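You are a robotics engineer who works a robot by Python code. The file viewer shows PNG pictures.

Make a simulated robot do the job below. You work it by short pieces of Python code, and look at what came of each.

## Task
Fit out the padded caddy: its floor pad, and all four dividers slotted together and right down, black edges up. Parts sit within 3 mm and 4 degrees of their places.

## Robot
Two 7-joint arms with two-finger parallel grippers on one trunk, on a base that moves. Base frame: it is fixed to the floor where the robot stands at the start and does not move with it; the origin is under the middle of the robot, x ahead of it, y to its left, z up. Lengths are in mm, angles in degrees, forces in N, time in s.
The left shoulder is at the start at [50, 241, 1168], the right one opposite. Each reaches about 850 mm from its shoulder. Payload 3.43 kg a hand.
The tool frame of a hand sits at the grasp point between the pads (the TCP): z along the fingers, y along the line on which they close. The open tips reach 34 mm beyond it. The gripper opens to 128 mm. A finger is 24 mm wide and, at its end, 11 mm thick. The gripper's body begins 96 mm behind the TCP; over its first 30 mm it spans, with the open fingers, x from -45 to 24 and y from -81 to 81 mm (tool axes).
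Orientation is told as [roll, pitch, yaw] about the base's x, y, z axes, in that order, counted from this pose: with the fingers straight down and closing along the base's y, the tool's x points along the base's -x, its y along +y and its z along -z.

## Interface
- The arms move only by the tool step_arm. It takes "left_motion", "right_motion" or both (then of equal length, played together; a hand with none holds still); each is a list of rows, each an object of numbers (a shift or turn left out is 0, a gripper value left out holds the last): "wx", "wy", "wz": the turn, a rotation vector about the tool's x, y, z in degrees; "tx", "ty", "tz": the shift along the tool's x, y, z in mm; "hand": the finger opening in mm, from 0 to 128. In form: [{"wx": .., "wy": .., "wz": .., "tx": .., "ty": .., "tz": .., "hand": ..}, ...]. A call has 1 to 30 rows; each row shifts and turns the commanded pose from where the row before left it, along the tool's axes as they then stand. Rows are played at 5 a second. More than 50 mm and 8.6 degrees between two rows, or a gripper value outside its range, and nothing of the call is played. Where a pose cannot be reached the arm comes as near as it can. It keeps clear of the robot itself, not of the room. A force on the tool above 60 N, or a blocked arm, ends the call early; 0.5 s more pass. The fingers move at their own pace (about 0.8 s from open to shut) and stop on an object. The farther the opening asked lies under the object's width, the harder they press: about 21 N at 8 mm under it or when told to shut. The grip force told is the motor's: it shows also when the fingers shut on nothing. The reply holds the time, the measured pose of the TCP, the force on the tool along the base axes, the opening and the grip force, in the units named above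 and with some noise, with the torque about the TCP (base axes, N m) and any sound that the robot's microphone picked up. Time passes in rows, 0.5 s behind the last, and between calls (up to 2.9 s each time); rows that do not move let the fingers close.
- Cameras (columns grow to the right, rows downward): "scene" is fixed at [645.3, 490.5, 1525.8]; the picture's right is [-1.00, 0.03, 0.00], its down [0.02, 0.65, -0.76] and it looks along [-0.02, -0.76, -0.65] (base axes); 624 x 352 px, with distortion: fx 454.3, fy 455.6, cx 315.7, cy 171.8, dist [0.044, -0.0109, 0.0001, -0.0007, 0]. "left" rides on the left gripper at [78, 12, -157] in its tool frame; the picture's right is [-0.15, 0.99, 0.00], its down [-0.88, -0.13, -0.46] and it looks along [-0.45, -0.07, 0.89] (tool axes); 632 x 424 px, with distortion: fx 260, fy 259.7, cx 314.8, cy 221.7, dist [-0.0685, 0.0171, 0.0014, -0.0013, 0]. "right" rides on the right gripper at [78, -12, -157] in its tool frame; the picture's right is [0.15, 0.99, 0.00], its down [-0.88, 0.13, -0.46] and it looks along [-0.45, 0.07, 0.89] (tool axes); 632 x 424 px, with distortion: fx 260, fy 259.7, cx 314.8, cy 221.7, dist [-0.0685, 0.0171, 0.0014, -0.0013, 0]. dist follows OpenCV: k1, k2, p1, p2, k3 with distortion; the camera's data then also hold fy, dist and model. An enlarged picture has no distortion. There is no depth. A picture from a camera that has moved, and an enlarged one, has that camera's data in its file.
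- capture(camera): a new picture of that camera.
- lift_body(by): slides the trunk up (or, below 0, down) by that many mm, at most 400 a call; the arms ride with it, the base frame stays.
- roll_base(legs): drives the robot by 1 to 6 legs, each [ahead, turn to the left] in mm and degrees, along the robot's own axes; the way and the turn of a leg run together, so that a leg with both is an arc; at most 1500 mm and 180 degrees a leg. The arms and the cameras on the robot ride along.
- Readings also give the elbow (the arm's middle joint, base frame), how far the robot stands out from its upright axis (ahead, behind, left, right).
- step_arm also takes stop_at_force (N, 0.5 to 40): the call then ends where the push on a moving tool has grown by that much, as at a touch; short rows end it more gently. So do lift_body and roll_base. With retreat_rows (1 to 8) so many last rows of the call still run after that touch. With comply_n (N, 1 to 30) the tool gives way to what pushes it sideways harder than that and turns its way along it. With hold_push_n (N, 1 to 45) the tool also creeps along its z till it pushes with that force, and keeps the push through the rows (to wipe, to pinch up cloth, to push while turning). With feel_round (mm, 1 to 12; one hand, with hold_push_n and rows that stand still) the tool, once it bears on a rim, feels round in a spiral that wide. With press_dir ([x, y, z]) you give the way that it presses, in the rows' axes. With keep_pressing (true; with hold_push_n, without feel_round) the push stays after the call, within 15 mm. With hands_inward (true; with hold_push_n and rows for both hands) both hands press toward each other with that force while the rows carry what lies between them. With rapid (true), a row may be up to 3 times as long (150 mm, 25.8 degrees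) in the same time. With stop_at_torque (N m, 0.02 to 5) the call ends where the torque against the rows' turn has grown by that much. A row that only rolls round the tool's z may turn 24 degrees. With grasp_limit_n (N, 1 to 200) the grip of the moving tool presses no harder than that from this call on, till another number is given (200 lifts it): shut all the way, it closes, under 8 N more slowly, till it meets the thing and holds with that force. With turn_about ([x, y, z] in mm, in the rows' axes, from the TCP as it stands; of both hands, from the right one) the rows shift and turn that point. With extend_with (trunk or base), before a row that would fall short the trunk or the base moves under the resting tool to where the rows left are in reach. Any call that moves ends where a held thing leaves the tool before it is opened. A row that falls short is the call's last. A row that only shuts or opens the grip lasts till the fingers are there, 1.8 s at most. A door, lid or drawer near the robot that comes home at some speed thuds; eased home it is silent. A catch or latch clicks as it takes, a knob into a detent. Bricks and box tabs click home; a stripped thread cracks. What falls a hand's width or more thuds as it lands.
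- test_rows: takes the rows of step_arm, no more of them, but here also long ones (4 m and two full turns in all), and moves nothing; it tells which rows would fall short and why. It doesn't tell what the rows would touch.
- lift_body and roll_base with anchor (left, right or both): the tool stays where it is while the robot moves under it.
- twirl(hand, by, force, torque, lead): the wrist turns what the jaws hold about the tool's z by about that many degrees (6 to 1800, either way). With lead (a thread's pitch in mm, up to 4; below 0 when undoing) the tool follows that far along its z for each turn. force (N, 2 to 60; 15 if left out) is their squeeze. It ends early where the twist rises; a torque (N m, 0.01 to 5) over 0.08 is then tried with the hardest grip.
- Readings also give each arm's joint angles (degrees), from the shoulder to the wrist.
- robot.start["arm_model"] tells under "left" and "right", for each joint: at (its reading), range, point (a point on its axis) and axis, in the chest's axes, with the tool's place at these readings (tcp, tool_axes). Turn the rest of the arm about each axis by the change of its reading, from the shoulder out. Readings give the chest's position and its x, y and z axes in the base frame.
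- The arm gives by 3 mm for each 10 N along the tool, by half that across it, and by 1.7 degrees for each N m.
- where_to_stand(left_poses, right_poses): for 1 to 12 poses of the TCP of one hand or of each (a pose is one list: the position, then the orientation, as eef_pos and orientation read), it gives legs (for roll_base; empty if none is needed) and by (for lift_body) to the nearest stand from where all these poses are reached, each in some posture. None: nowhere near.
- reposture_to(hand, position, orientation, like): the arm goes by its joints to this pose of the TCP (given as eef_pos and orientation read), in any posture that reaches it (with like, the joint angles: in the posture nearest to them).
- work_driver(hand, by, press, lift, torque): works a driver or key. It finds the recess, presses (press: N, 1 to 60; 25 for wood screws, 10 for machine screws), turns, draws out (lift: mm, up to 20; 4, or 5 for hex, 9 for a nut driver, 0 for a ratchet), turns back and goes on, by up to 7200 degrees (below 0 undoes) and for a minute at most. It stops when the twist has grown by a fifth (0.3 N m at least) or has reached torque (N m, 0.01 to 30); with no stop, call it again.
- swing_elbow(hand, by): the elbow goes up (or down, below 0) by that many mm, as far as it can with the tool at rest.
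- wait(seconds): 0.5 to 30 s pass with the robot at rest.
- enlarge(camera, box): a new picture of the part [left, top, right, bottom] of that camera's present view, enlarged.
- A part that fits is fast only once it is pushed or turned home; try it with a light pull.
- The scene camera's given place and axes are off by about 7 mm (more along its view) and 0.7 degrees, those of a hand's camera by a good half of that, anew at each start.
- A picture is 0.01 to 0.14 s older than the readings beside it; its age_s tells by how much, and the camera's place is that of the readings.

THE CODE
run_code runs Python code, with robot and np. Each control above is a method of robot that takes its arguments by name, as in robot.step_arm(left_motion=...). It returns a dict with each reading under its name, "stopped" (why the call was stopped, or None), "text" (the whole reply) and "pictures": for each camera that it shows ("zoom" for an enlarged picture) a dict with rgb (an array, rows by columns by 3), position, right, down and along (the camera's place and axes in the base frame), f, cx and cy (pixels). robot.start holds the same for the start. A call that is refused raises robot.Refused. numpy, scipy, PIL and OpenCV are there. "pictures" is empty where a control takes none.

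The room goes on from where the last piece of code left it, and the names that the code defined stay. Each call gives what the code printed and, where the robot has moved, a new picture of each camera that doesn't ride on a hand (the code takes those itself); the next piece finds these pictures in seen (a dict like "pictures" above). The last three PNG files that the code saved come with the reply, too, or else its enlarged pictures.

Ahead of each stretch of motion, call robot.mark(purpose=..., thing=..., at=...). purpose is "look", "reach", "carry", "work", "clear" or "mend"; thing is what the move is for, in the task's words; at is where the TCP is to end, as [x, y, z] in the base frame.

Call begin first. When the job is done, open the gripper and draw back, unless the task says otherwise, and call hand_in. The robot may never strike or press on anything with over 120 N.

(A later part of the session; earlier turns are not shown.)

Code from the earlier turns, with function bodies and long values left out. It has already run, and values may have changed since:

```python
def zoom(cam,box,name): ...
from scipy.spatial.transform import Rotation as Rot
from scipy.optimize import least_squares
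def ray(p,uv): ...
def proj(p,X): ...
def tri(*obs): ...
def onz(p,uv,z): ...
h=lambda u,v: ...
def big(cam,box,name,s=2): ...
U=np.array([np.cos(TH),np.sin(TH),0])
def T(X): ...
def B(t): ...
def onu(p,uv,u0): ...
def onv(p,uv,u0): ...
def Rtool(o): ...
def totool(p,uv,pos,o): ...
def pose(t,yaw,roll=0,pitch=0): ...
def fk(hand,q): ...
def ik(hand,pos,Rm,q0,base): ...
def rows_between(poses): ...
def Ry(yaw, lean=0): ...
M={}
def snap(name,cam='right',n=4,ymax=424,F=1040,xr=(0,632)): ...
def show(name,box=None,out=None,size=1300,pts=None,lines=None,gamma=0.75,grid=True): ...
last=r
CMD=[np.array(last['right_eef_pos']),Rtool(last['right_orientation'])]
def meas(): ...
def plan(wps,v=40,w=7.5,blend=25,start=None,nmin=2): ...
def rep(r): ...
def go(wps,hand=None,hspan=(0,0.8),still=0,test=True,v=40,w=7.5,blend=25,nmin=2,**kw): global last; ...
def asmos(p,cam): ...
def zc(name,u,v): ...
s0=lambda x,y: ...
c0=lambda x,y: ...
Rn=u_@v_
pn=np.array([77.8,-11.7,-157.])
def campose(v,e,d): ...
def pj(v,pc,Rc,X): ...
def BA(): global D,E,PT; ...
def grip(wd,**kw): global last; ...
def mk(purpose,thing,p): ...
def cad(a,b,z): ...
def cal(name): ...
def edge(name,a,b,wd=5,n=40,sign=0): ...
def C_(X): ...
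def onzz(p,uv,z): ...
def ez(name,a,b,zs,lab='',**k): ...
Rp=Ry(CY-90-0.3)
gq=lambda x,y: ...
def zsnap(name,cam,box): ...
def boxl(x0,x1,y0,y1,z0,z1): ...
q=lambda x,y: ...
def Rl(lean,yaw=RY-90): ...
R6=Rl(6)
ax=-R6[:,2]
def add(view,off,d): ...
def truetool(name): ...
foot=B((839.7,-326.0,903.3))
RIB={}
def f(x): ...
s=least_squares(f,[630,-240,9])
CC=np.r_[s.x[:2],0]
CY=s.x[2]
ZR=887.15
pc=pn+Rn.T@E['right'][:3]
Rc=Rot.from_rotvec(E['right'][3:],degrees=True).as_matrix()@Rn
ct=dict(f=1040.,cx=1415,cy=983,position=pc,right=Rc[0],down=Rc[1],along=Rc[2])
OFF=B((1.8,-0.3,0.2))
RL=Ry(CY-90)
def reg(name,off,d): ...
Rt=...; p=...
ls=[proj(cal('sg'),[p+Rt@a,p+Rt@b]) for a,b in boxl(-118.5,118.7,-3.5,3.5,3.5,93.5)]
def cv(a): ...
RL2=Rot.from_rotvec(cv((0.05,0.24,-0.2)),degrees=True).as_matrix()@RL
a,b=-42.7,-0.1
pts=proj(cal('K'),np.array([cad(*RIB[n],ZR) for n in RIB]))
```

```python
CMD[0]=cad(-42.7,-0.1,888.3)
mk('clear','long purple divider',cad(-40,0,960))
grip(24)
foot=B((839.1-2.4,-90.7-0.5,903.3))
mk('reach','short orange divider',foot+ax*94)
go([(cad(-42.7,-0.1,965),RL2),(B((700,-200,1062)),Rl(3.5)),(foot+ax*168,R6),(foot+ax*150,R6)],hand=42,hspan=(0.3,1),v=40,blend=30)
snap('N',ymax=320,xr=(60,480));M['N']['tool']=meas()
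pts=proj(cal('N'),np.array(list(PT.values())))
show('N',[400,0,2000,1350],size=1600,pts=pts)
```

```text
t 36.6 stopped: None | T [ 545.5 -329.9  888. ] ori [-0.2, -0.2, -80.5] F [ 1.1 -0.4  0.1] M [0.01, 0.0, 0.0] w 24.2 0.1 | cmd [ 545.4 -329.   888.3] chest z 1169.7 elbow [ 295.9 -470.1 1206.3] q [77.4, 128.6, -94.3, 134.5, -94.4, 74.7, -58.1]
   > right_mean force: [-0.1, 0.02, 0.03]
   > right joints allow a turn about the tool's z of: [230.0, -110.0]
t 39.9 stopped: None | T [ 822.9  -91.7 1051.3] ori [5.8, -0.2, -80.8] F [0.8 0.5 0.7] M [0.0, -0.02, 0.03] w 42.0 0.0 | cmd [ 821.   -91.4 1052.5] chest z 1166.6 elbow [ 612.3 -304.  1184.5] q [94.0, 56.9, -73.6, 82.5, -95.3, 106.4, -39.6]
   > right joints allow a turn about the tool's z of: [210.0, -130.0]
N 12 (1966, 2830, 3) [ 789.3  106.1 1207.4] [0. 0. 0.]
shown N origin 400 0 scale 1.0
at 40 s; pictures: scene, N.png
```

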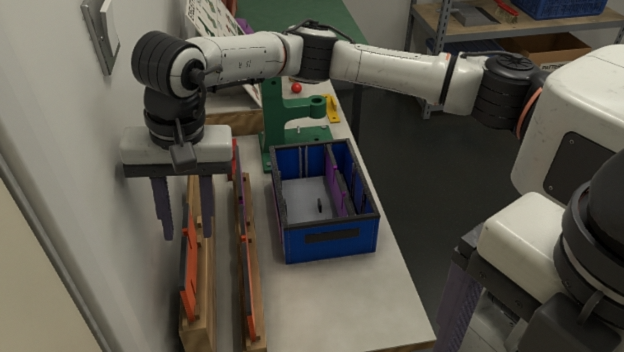

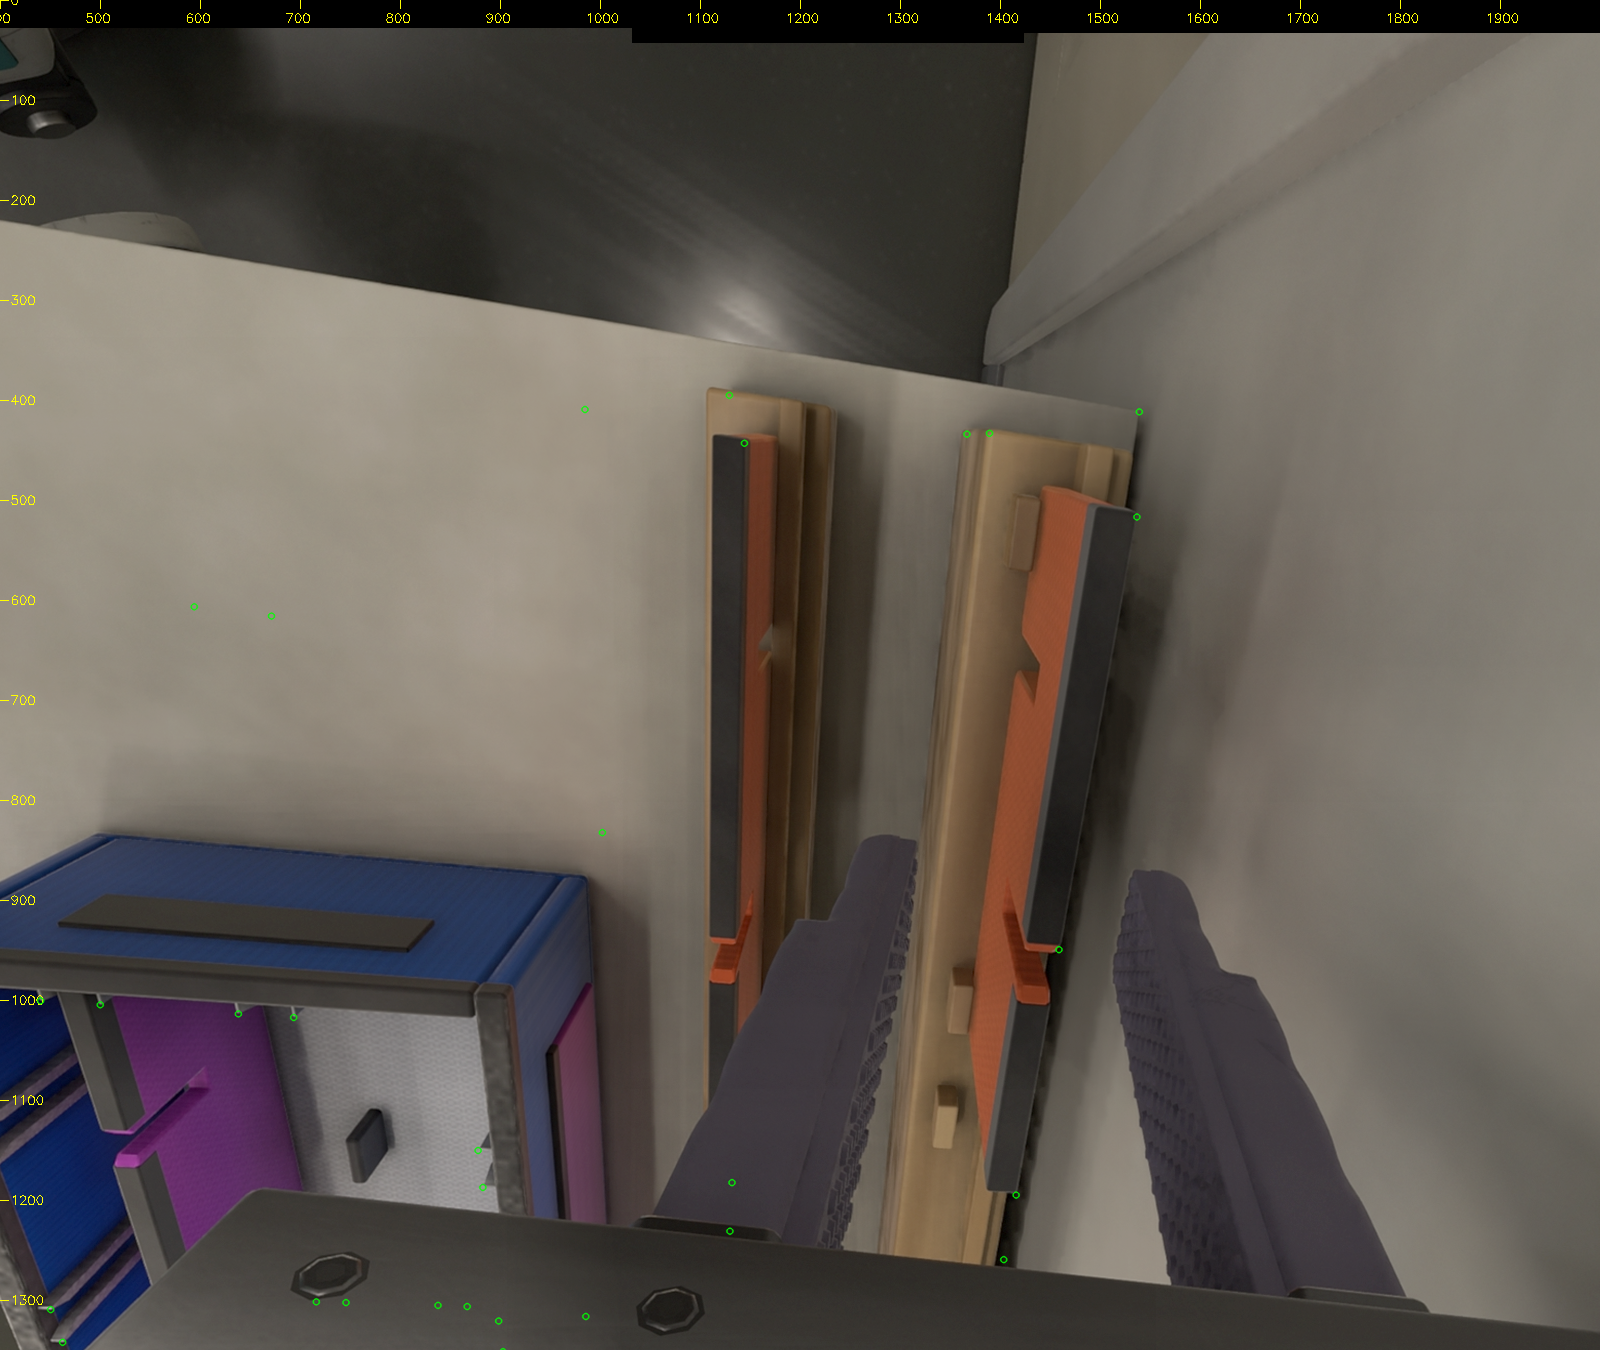

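```python
c=cal('N');p,Rt=truetool('N');print(T(p),T(CMD[0]),T(100*Rot.from_matrix(Rt@CMD[1].T).as_rotvec(degrees=True))/100)
Q=[onzz(c,(uv[0]+400,uv[1]),993.9) for uv in [(1093,504),(1134,510),(1026,943),(1058,947),(1016,1001),(1046,1004),(987,1190),(1013,1192)]]
print([T(q) for q in Q])
print('near orange',[T(onzz(c,(uv[0]+400,uv[1]),908.2)) for uv in [(713,434),(746,438),(709,936),(735,938),(709,981),(734,984)]])
mid=(Q[0]+Q[1]+Q[6]+Q[7])/4;dr=(Q[0]+Q[1]-Q[6]-Q[7]);print(T(mid),np.linalg.norm(dr)/2,np.degrees(np.arctan2(-dr[0],dr[1])))
dr/=np.linalg.norm(dr)
off=p-CMD[0]
foot=mid+dr*9+U*0.6-off;foot[2]=903.5;print(T(foot),T(off))
go([(foot+ax*94,R6)],v=5,stop_at_force=5)
if not last['stopped']:
    grip(0)
snap('O',ymax=320,xr=(230,470));M['O']['tool']=meas()
show('O',[1050,0,2000,1350],size=1350)
```

```text
[ 823.9  -90.7 1052. ] [ 821.   -91.4 1052.5] [-0.209  0.194  0.013]
[array([832.6, -15.3, 993.9]), array([840.7, -15.2, 993.9]), array([ 834.6, -109.3,  993.9]), array([ 842.3, -109.5,  993.9]), array([ 834.6, -124.8,  993.9]), array([ 842. , -124.9,  993.9]), array([ 835.8, -182.3,  993.9]), array([ 842.8, -182.4,  993.9])]
near orange [array([748.5, -16.7, 908.2]), array([756.6, -16.3, 908.2]), array([ 750.3, -157.5,  908.2]), array([ 758.3, -157.3,  908.2]), array([ 750.6, -173.5,  908.2]), array([ 758.5, -173.8,  908.2])]
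[838.  -98.8 993.9] 167.10575233926053 9.421914277260584
[835.6 -90.5 903.5] [ 2.9  0.7 -0.5]
t 43.0 stopped: None | T [826.1 -90.9 997.3] ori [5.8, -0.2, -80.8] F [ 0.4 -1.2  0.3] M [0.0, -0.01, -0.02] w 42.0 0.1 | cmd [825.8 -90.6 997. ] chest z 1166.6 elbow [ 607.4 -311.3 1165.4] q [87.8, 58.5, -75.0, 84.8, -97.2, 99.5, -39.1]
   > right joints allow a turn about the tool's z of: [210.0, -130.0]
t 44.0 stopped: None | T [827.3 -89.7 997.2] ori [6.3, -0.3, -80.8] F [2.8 0.4 0.6] M [0.0, -0.2, -0.01] w 7.1 20.6 | cmd [825.8 -90.6 997. ] chest z 1166.6 elbow [ 611.7 -312.  1166.5] q [87.8, 58.6, -75.0, 85.0, -97.5, 99.1, -39.0]
   > right_mean force: [1.61, 0.54, -0.18]
   > right joints allow a turn about the tool's z of: [210.0, -130.0]
O 8 (1966, 2830, 3) [ 791.3  107.4 1151.1] [0. 0. 0.]
shown O origin 1050 0 scale 1.0
at 44 s; pictures: scene, O.png
```

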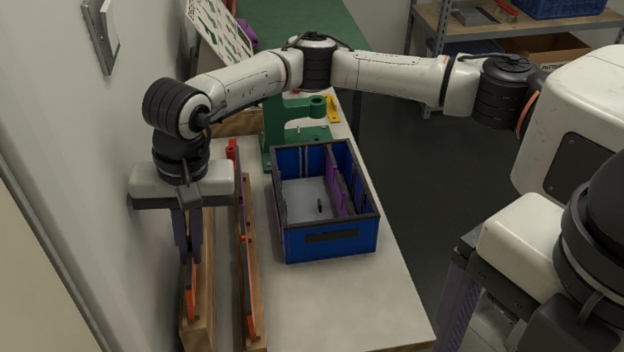

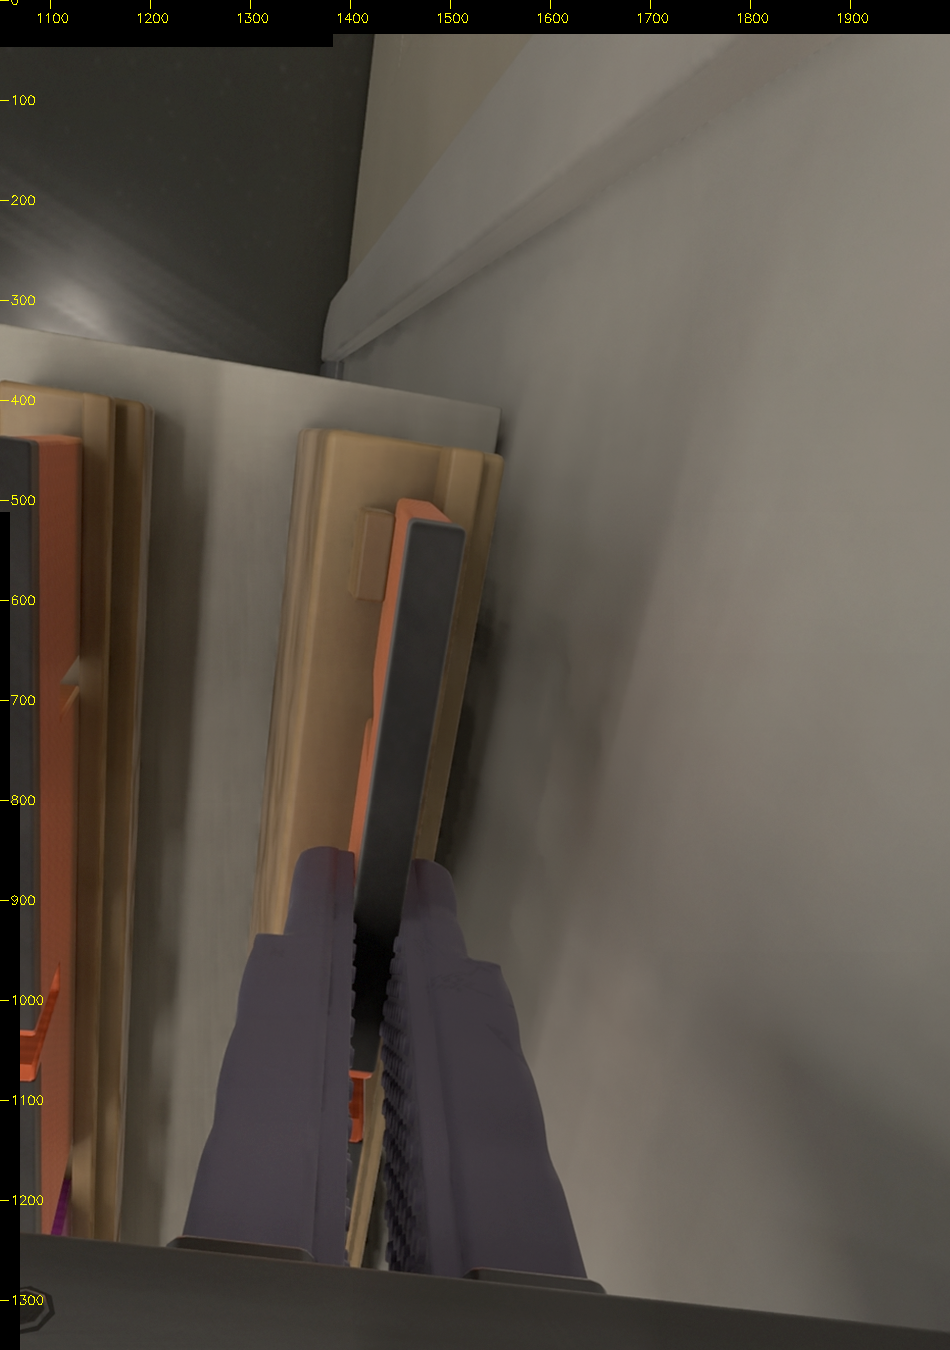

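```python
for uv in [(410,519),(466,526),(352,1070),(375,1072)]:print(onzz(ct,(uv[0]+1050,uv[1]),3.3).round(1))
RS=Ry(CY)
mk('carry','short orange divider',cad(-9,55,887))
go([(foot+U*1+ax*134,R6),(cad(-10.5,55,1030),RS),(cad(-10.5,55,992),RS)],v=32,w=7.5,blend=20)
snap('P',ymax=320,xr=(0,500));M['P']['tool']=meas()
pts=proj(cal('P'),np.array([cad(*RIB[n],ZR) for n in RIB]))
show('P',[400,200,1900,1350],size=1500,pts=pts)
zsnap('sg','scene',[270,125,400,245]);show('sg',[110,0,510,350],size=1200)
```

```text
[74.6 -4.6  3.3]
[74.8  3.6  3.3]
[-19.4  -0.3   3.3]
[-19.3   4.    3.3]
t 47.9 stopped: None | T [ 577.1 -272.6  991.8] ori [-0.1, 0.3, 9.6] F [-0.4 -0.1  0. ] M [-0.05, 0.03, -0.03] w 7.0 20.7 | cmd [ 576.8 -273.4  992. ] chest z 1166.6 elbow [ 358.6 -474.4 1183.3] q [86.2, 115.8, -73.1, 134.3, -79.2, 98.7, -134.8]
   > right joints allow a turn about the tool's z of: [310.0, -30.0]
P 16 (1966, 2830, 3) [ 539.2 -207.6 1152.2] [0. 0. 0.]
shown P origin 400 200 scale 1.0
shown sg origin 110 0 scale 3.0
at 48 s; pictures: scene, P.png, sg.png
```

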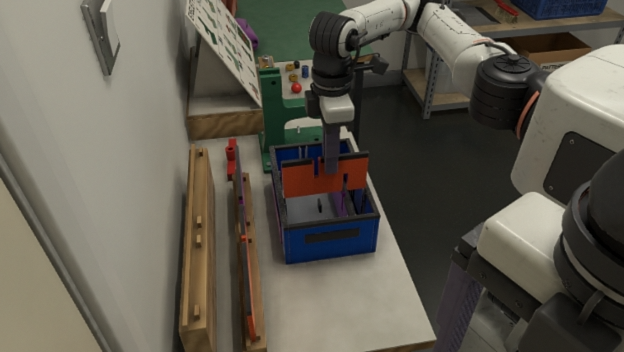

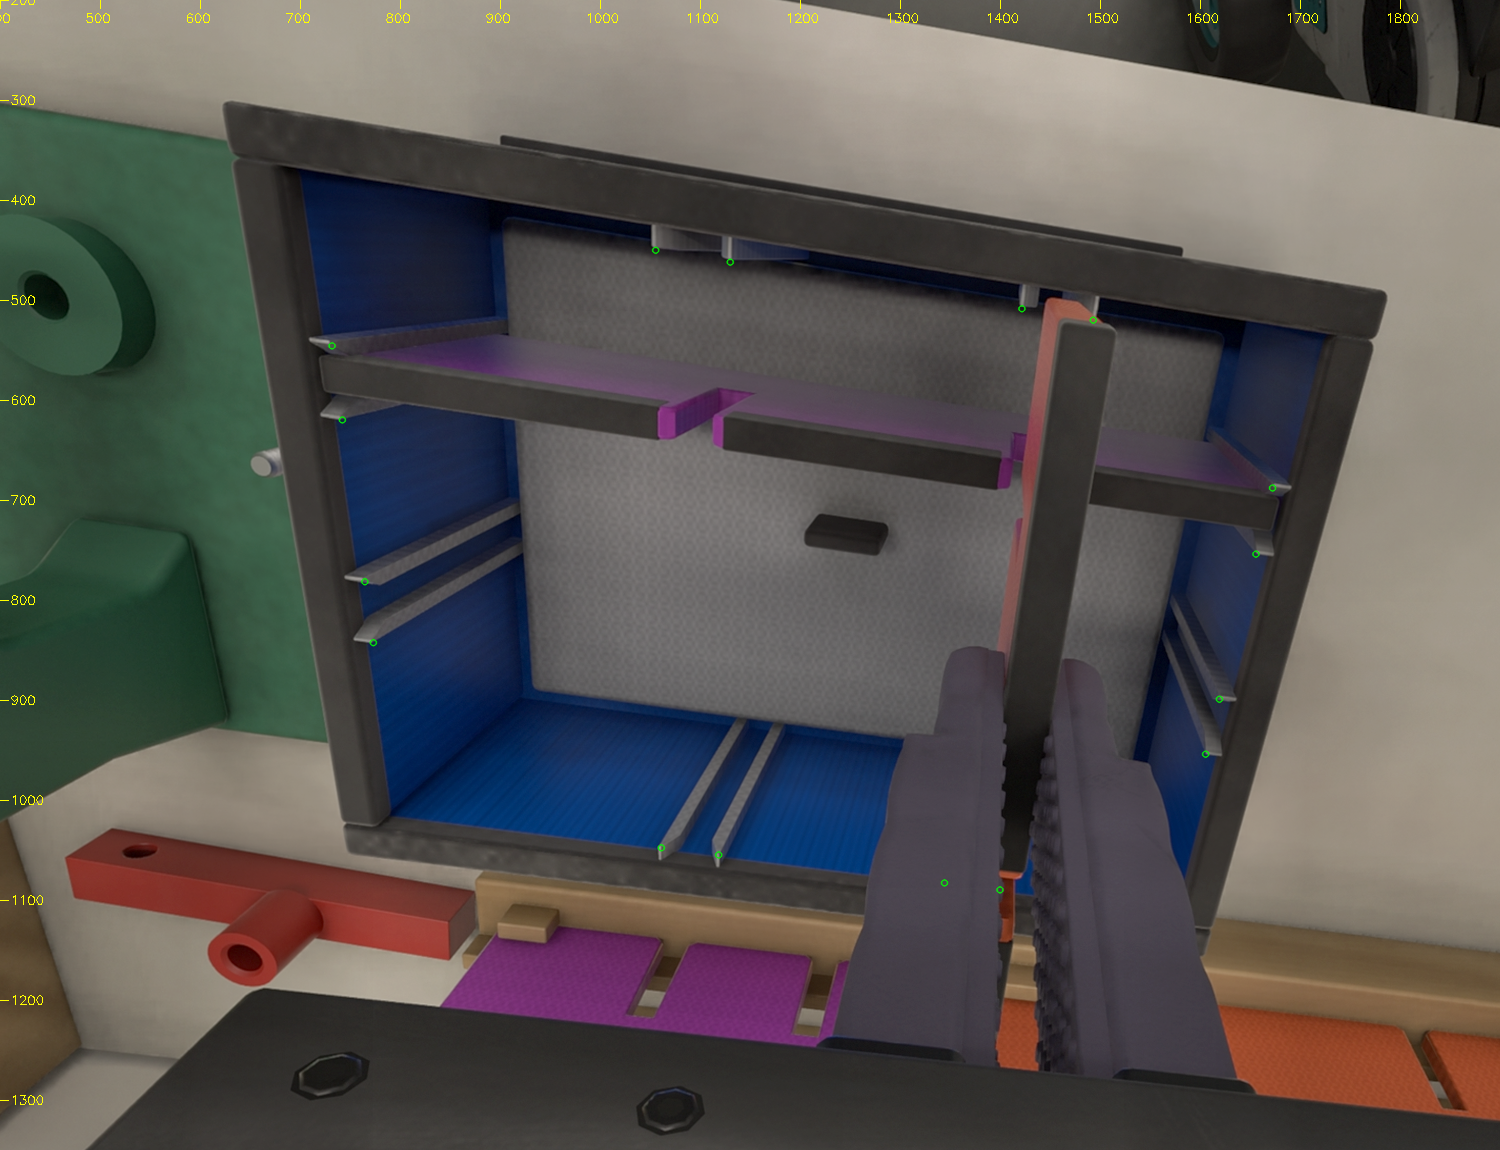

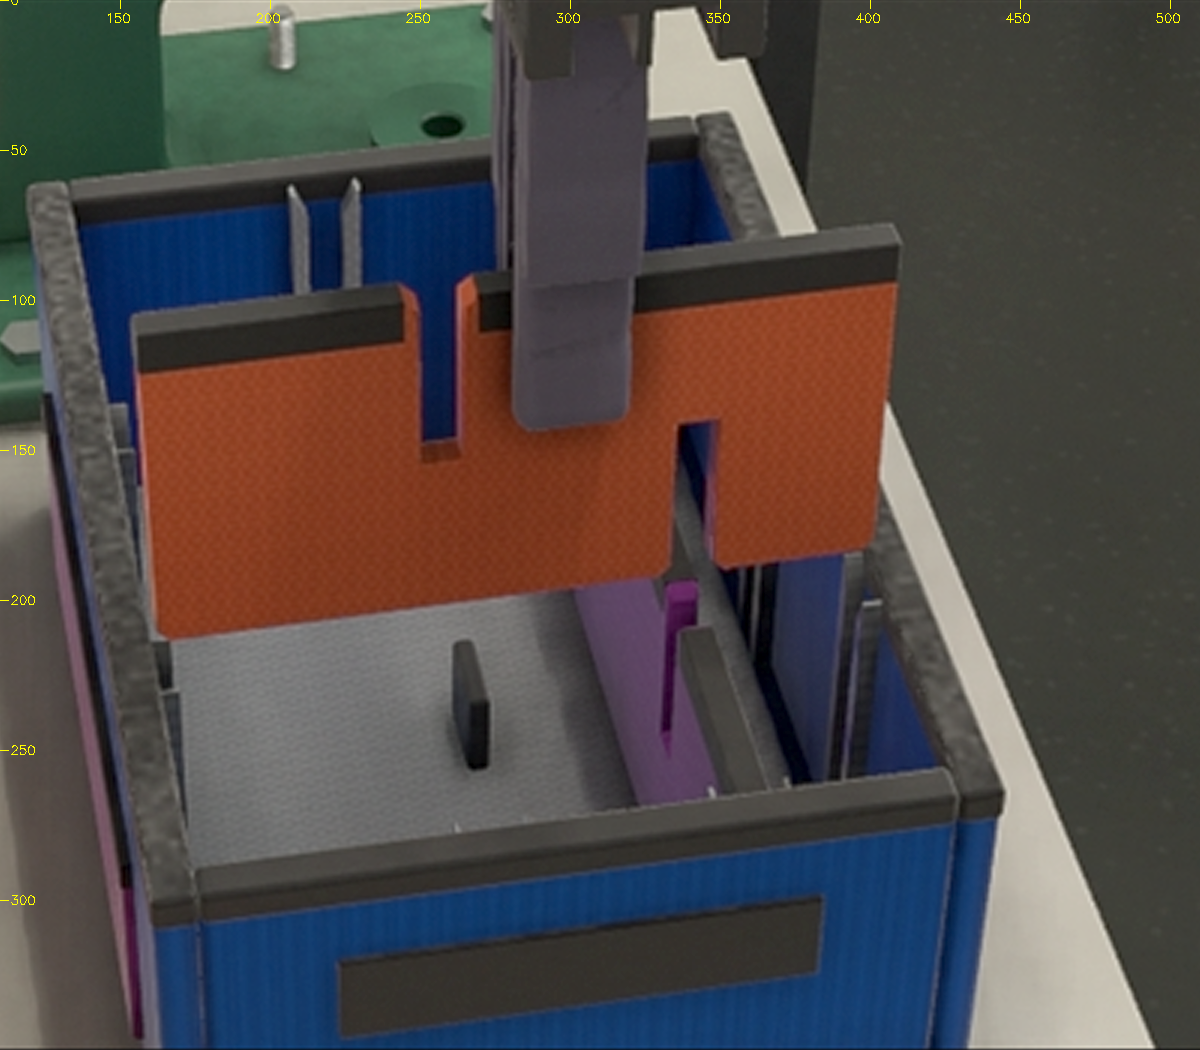

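```python
def sh(d,dy):return {k:(v[0],v[1]+dy) for k,v in d.items()}
p,Rt=reg('P',400,sh(dict(N1=(654,247),N2=(728,258),N3=(1022,305),E1=(330,343),E2=(340,417),E3=(363,579),E4=(372,640),W1=(1273,486),W2=(1257,552),W3=(1220,698),W4=(1207,753),F1=(660,847),F2=(718,854)),200))
for a in [(74.6,0,93.3),(-92.4,0,93.3),(74.6,0,3.3),(-92.4,0,3.3)]:print(C_(p+Rt@np.array(a)))
c=cal('P')
print('L1',[C_(onzz(c,(x+400,y+200),884.5)) for x,y in [(320,355),(325,390),(660,438),(724,447),(998,487),(1272,531)]])
for a,b in [((1459,540),(1408,890)),((1512,550),(1453,900))]:
    a,b,e=edge('P',a,b,wd=3);print(onzz(ct,a,3.5).round(2),onzz(ct,b,3.5).round(2),e)
ls=[proj(cal('sg'),[p+Rt@a,p+Rt@b]) for a,b in boxl(-92.4,74.6,-3.5,3.5,3.3,93.3)]
show('sg',[110,0,510,350],size=1200,lines=ls,pts=proj(cal('sg'),np.array([cad(*RIB[n],ZR) for n in RIB])))
```

```text
reg [ 0.63  0.23 -0.67 -0.03 -0.   -0.  ] rms 0.45 tool in caddy [ -8.26  56.16 992.66] cmd [-10.5  55.  992. ] rot err [-0.08  0.27  0.19]
[-83.3   55.78 899.71]
[ 83.7   56.33 898.93]
[-82.87  55.91 989.71]
[ 84.12  56.46 988.93]
L1 [array([ -44.93, -119.48,  884.5 ]), array([ -36.9 , -119.49,  884.5 ]), array([-37.32, -38.39, 884.5 ]), array([-37.45, -22.54, 884.5 ]), array([-37.63,  46.67, 884.5 ]), array([-36.81, 118.43, 884.5 ])]
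[71.76 -4.31  3.5 ] [16.22 -4.16  3.5 ] 0.11387093658363578
[71.51  3.77  3.5 ] [15.49  3.92  3.5 ] 0.28272082435081924
shown sg origin 110 0 scale 3.0
at 48 s; pictures: sg.png
```

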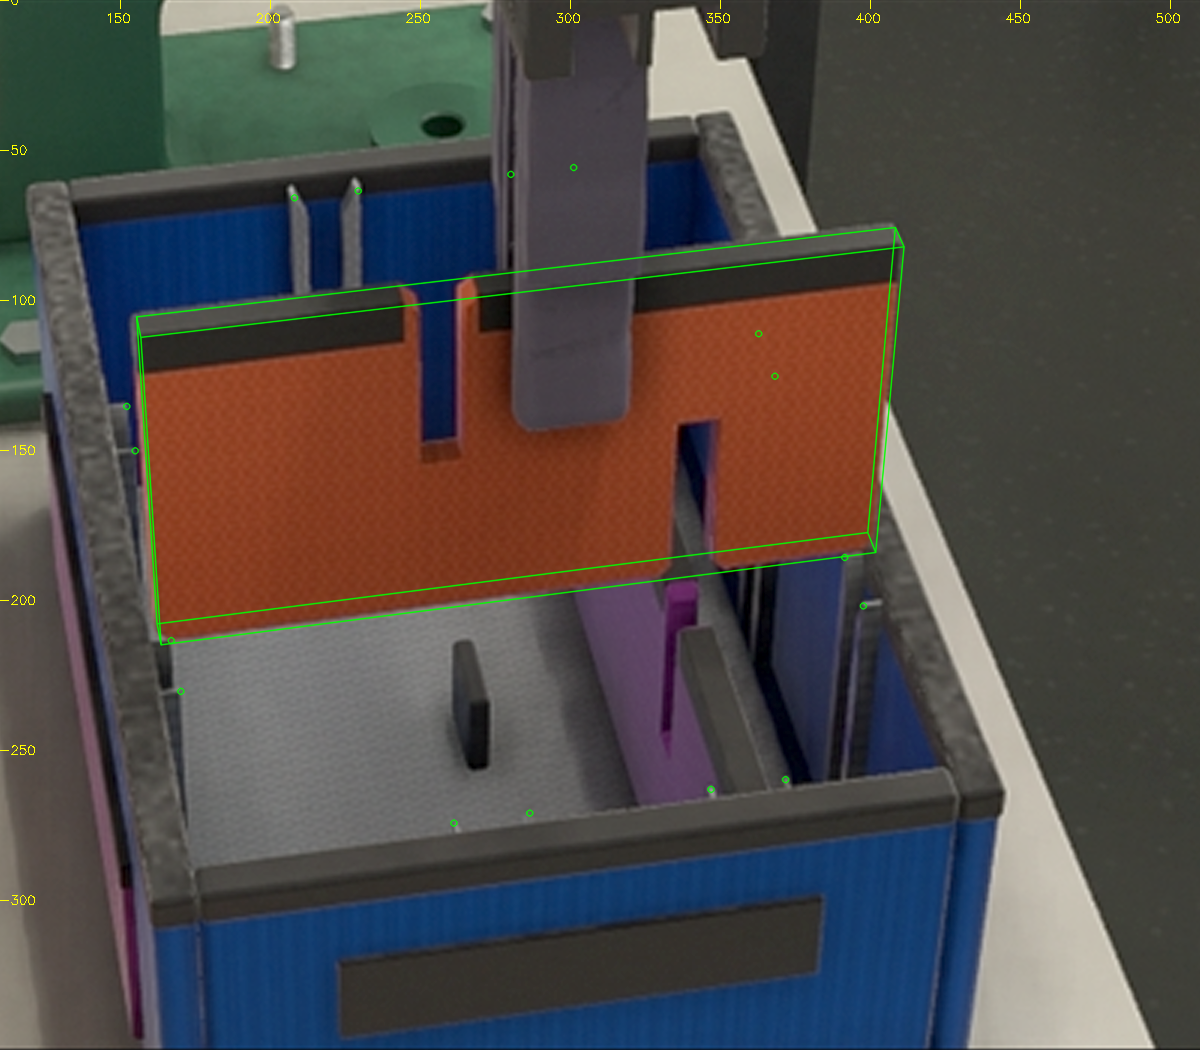

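```python
RS2=Rot.from_rotvec(cv((0.06,-0.2,-0.1)),degrees=True).as_matrix()@RS
ia,ib=-11.8,53.8
go([(cad(ia,ib,986),RS2),(cad(ia,ib,884),RS2)],v=5,blend=3,stop_at_force=6,still=2)
snap('Q',ymax=320,xr=(0,500));M['Q']['tool']=meas()
pts=proj(cal('Q'),np.array([cad(*RIB[n],ZR) for n in RIB]))
show('Q',[100,100,2100,1350],size=2000,pts=pts)
zsnap('sg','scene',[270,135,400,255]);show('sg',[110,0,510,350],size=1200)
```

```text
t 53.2 stopped: stopped in row 24 (right hand): the force on the tool changed by as much as was asked; the commanded pose now lies on the row's line, as far along as the tool got | T [ 577.  -274.2  888. ] ori [-0.2, -0.2, 9.6] F [-0.9  0.   1.1] M [0.01, 0.03, 0.02] w 7.0 20.3 | cmd [ 575.5 -274.6  884. ] chest z 1166.5 elbow [ 360.6 -472.7 1193.2] q [77.4, 116.0, -91.2, 135.4, -95.5, 77.2, -134.4]
   > right joints allow a turn about the tool's z of: [300.0, -30.0]
   > stopped in row 24 (right hand): the force on the tool changed by as much as was asked; the commanded pose now lies on the row's line, as far along as the tool got
Q 16 (1966, 2830, 3) [ 536.2 -208.9 1044.8] [0. 0. 0.]
shown Q origin 100 100 scale 1.0
shown sg origin 110 0 scale 3.0
at 53 s; pictures: scene, Q.png, sg.png
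```

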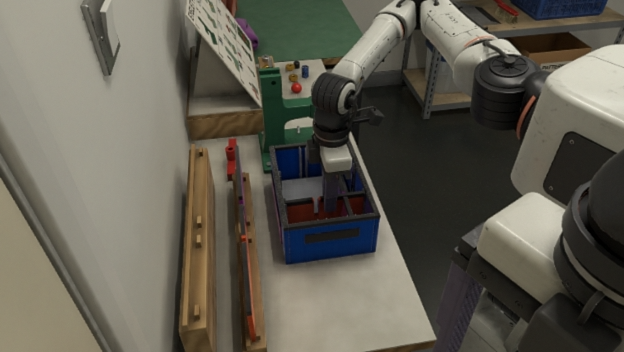

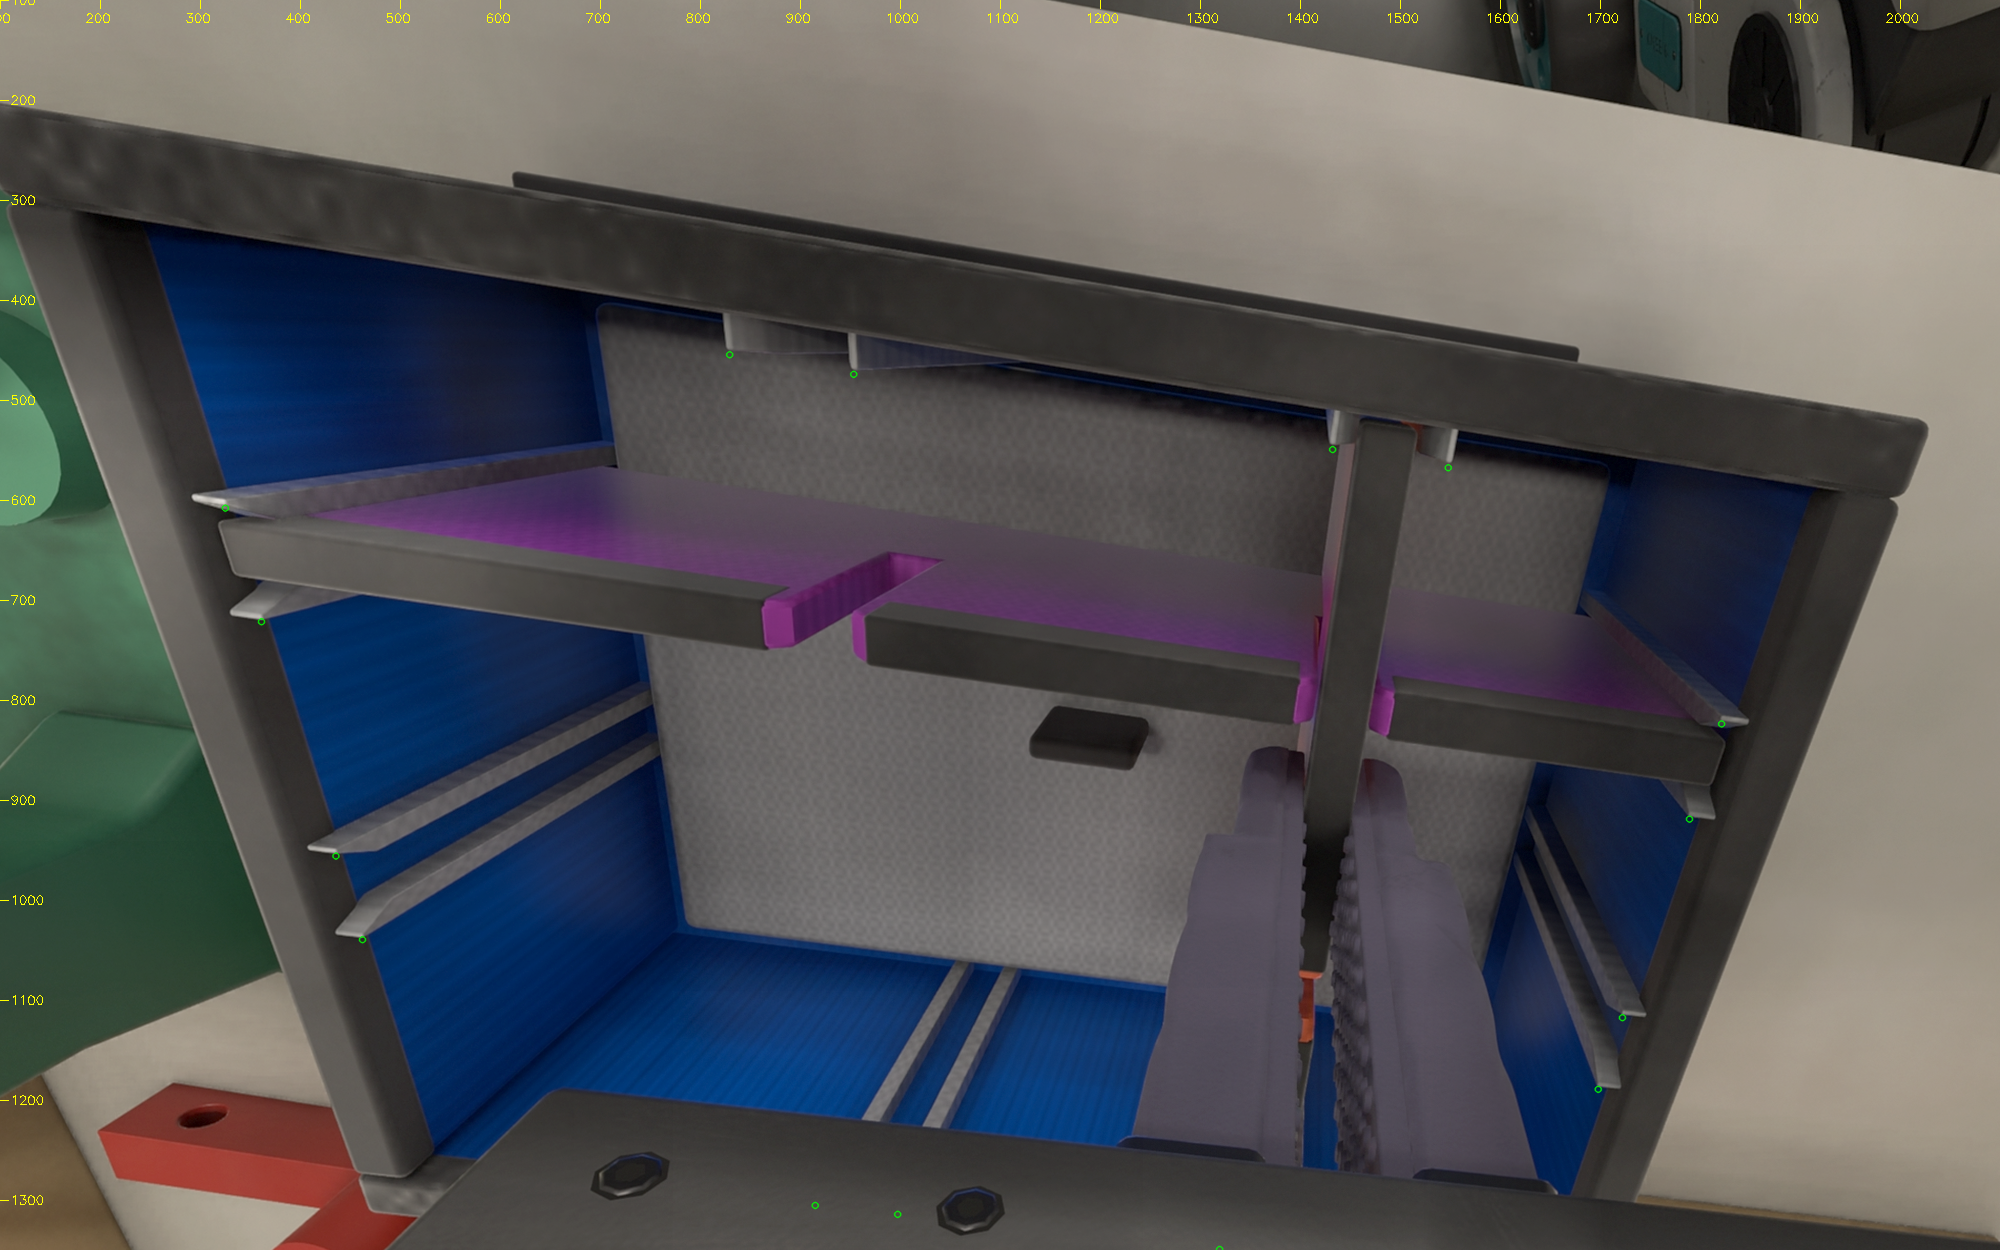

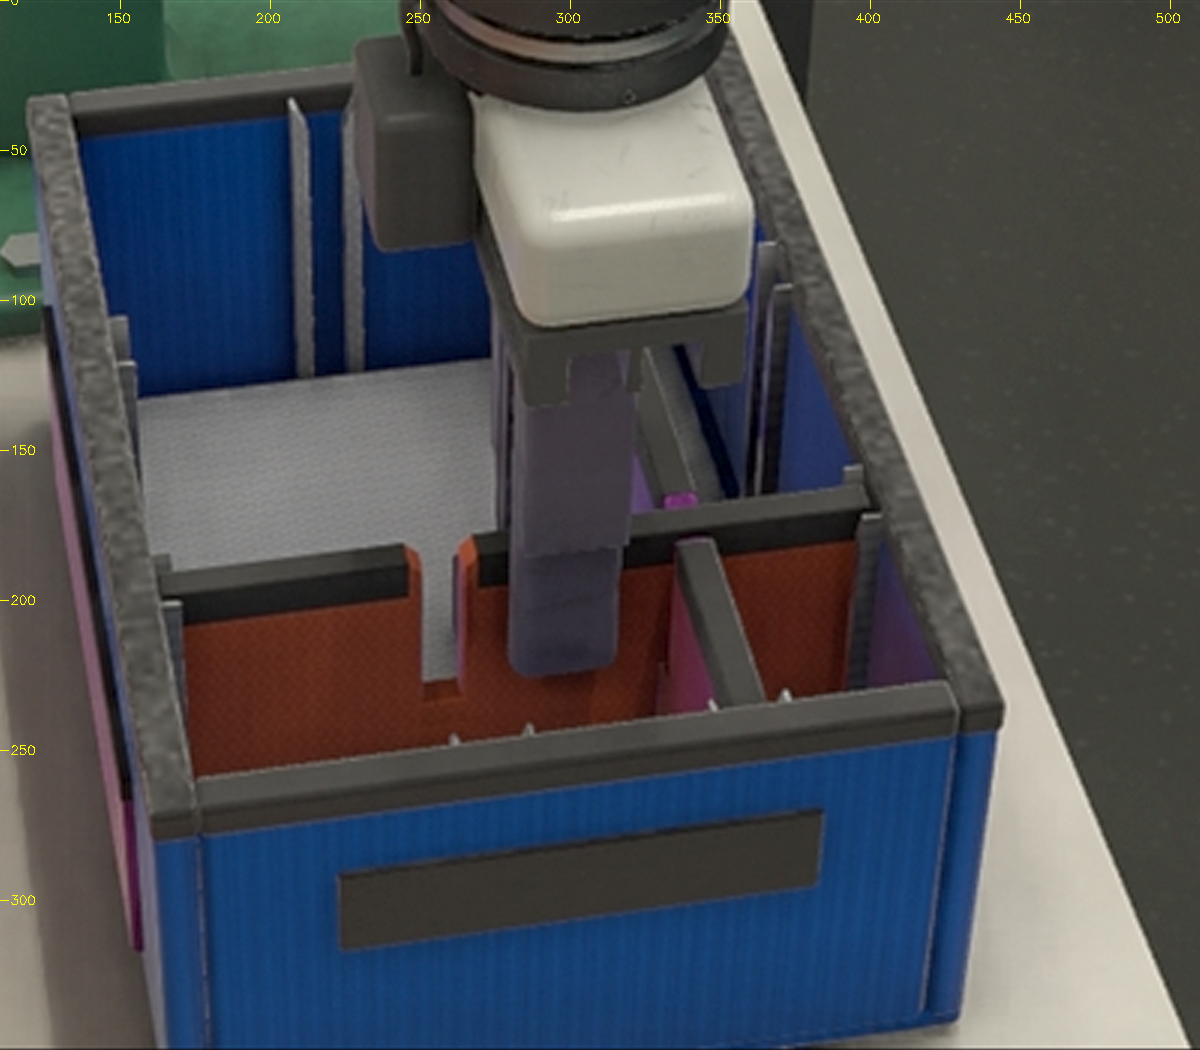

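```python
CMD[0]=cad(ia,ib,887.6)
mk('clear','short orange divider',cad(-9,55,960))
grip(24)
g=B((754.2-1.8,-135.7,911.5));RN=Ry(9.35-90)
up=np.array([0,0,1.])
mk('reach','long orange divider',g)
go([(cad(ia,ib,965),RS2),(g+up*72,RN),(g+up*48,RN)],hand=32,hspan=(0.3,1),v=36,blend=25)
snap('R',ymax=320,xr=(100,480));M['R']['tool']=meas()
pts=proj(cal('R'),np.array(list(PT.values())))
show('R',[600,0,2000,1350],size=1400,pts=pts)
```

```text
t 53.9 stopped: None | T [ 577.  -274.2  888. ] ori [-0.2, -0.2, 9.6] F [ 0.7  0.5 -0.8] M [-0.02, 0.03, 0.0] w 24.1 0.0 | cmd [ 575.5 -274.6  887.6] chest z 1166.6 elbow [ 360.6 -472.7 1193.2] q [77.4, 116.0, -91.2, 135.4, -95.5, 77.2, -134.3]
   > right_mean force: [0.28, -0.09, 0.16]
   > right joints allow a turn about the tool's z of: [300.0, -30.0]
t 57.7 stopped: None | T [ 753.2 -135.5  959.9] ori [-0.2, -0.1, -80.6] F [-0.3  0.9 -0.7] M [-0.01, 0.0, 0.03] w 32.1 0.0 | cmd [ 752.4 -135.7  959.5] chest z 1166.8 elbow [ 565.5 -367.9 1152.7] q [80.3, 71.2, -72.8, 100.3, -91.5, 98.5, -35.6]
   > right joints allow a turn about the tool's z of: [200.0, -130.0]
R 12 (1966, 2830, 3) [ 741.7   53.9 1117. ] [0. 0. 0.]
shown R origin 600 0 scale 1.0
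at 58 s; pictures: scene, R.png
```

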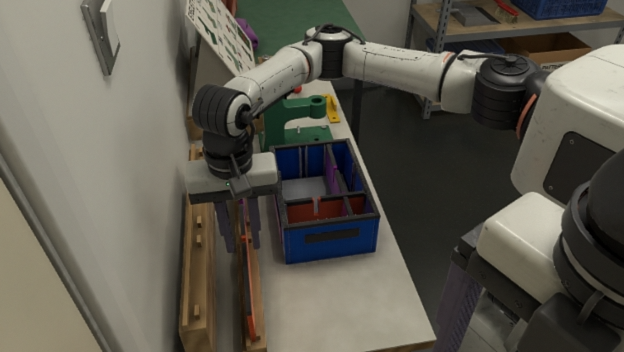

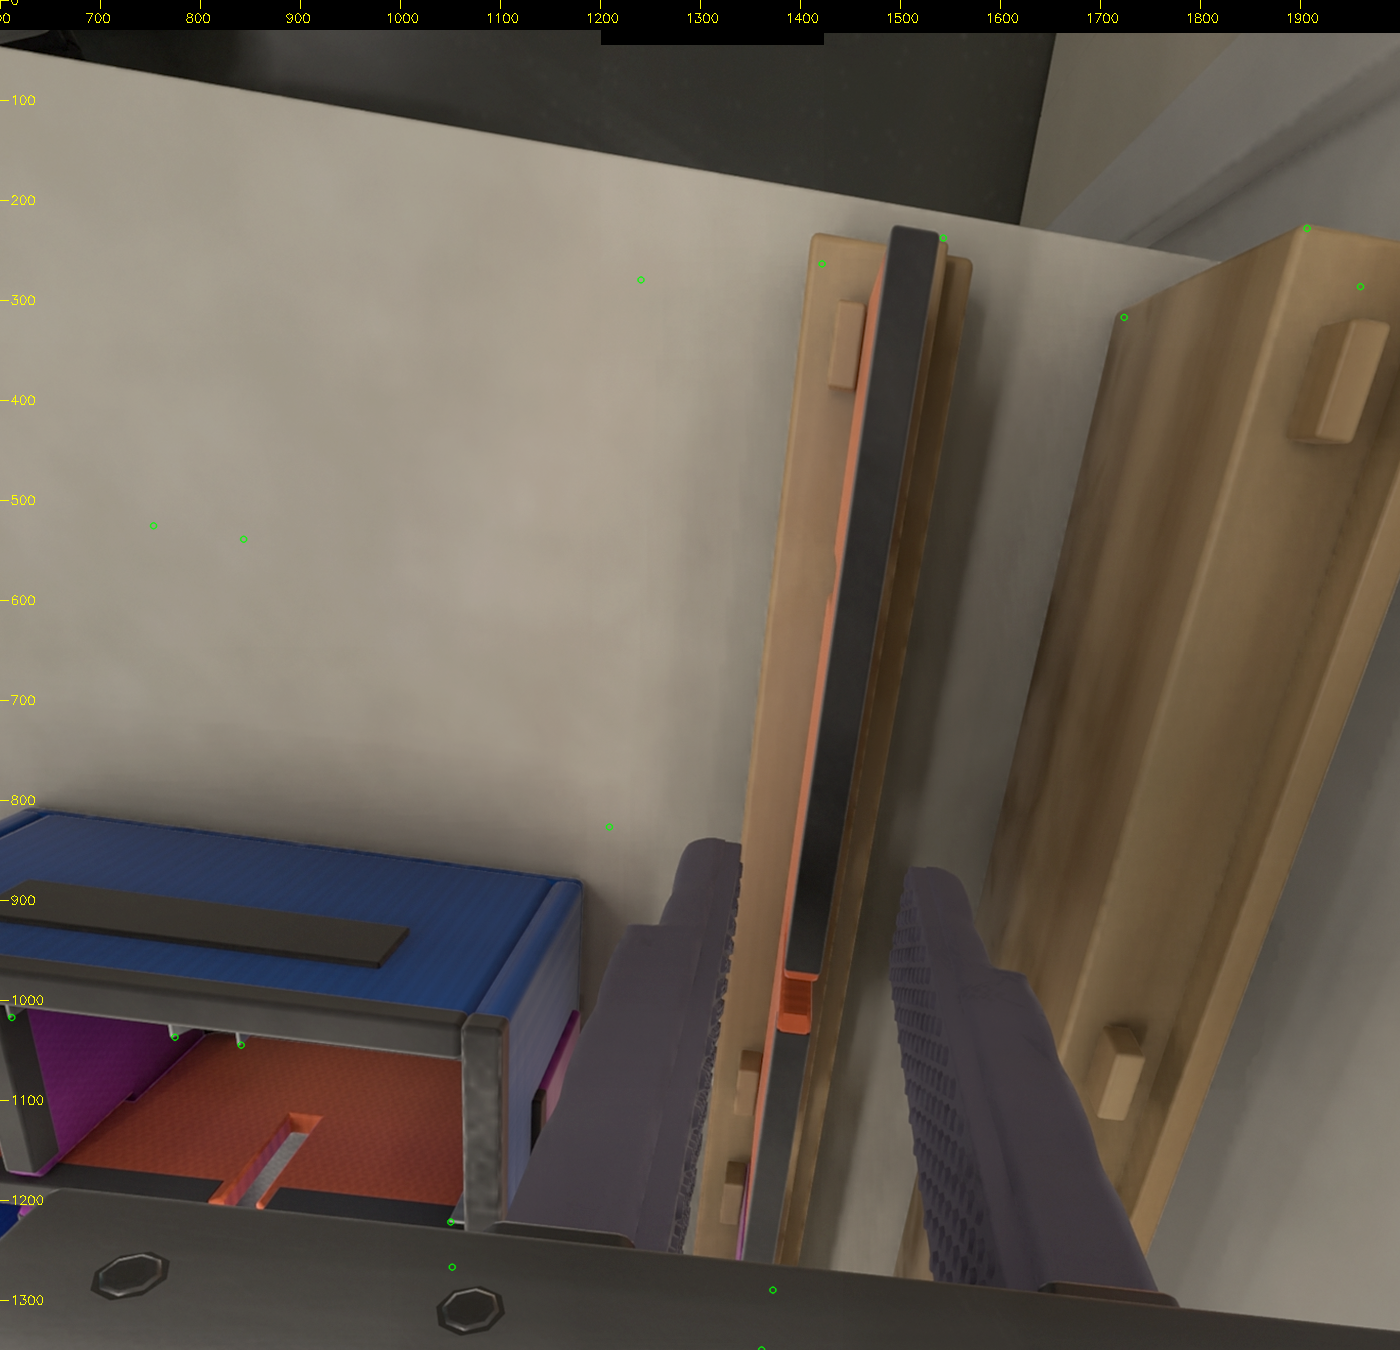

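```python
c=cal('R');p,Rt=truetool('R');print(T(p),T(CMD[0]),T(100*Rot.from_matrix(Rt@CMD[1].T).as_rotvec(degrees=True))/100)
Q=[onzz(c,(uv[0]+600,uv[1]),908.2) for uv in [(893,225),(941,233),(785,970),(819,974),(777,1029),(809,1033)]]
print([T(q) for q in Q])
dr=Q[0]+Q[1]-Q[4]-Q[5];dr/=np.linalg.norm(dr);mid=(Q[0]+Q[1])/2-dr*118.7;print(T(mid),np.degrees(np.arctan2(-dr[0],dr[1])))
g=mid-(p-CMD[0]);g[2]=911.3;print(T(g))
go([(g,RN)],v=22)
grip(0)
snap('R2',ymax=320,xr=(230,470));M['R2']['tool']=meas()
show('R2',[1050,0,2000,1350],size=1350)
```

```text
[ 753.7 -134.7  959.9] [ 752.4 -135.7  959.5] [-0.025  0.162  0.062]
[array([747.5, -17.1, 908.2]), array([755.7, -17. , 908.2]), array([ 749.6, -158. ,  908.2]), array([ 757.4, -157.8,  908.2]), array([ 750. , -173.6,  908.2]), array([ 757.6, -173.5,  908.2])]
[ 753.3 -135.7  908.2] 9.289818685092635
[ 752.  -136.8  911.3]
t 59.0 stopped: None | T [ 754.3 -135.5  912.7] ori [-0.2, -0.1, -80.5] F [-0.3  0.  -0.4] M [0.01, 0.03, -0.01] w 32.1 0.0 | cmd [ 752.  -136.8  911.3] chest z 1166.8 elbow [ 566.8 -370.5 1141.4] q [74.9, 71.7, -74.9, 100.5, -94.3, 91.6, -36.1]
   > right joints allow a turn about the tool's z of: [200.0, -130.0]
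t 60.0 stopped: None | T [ 754.2 -135.7  912.8] ori [-0.2, -0.1, -80.5] F [-0.   0.4 -0.5] M [0.0, 0.01, -0.03] w 6.9 20.9 | cmd [ 752.  -136.8  911.3] chest z 1166.8 elbow [ 566.1 -370.6 1143.4] q [74.8, 71.7, -74.9, 100.6, -94.4, 91.6, -36.0]
   > right_mean force: [-0.03, 0.1, 0.26]
   > right joints allow a turn about the tool's z of: [200.0, -130.0]
R2 8 (1966, 2830, 3) [ 741.4   52.2 1068.9] [0. 0. 0.]
shown R2 origin 1050 0 scale 1.0
at 60 s; pictures: scene, R2.png
```

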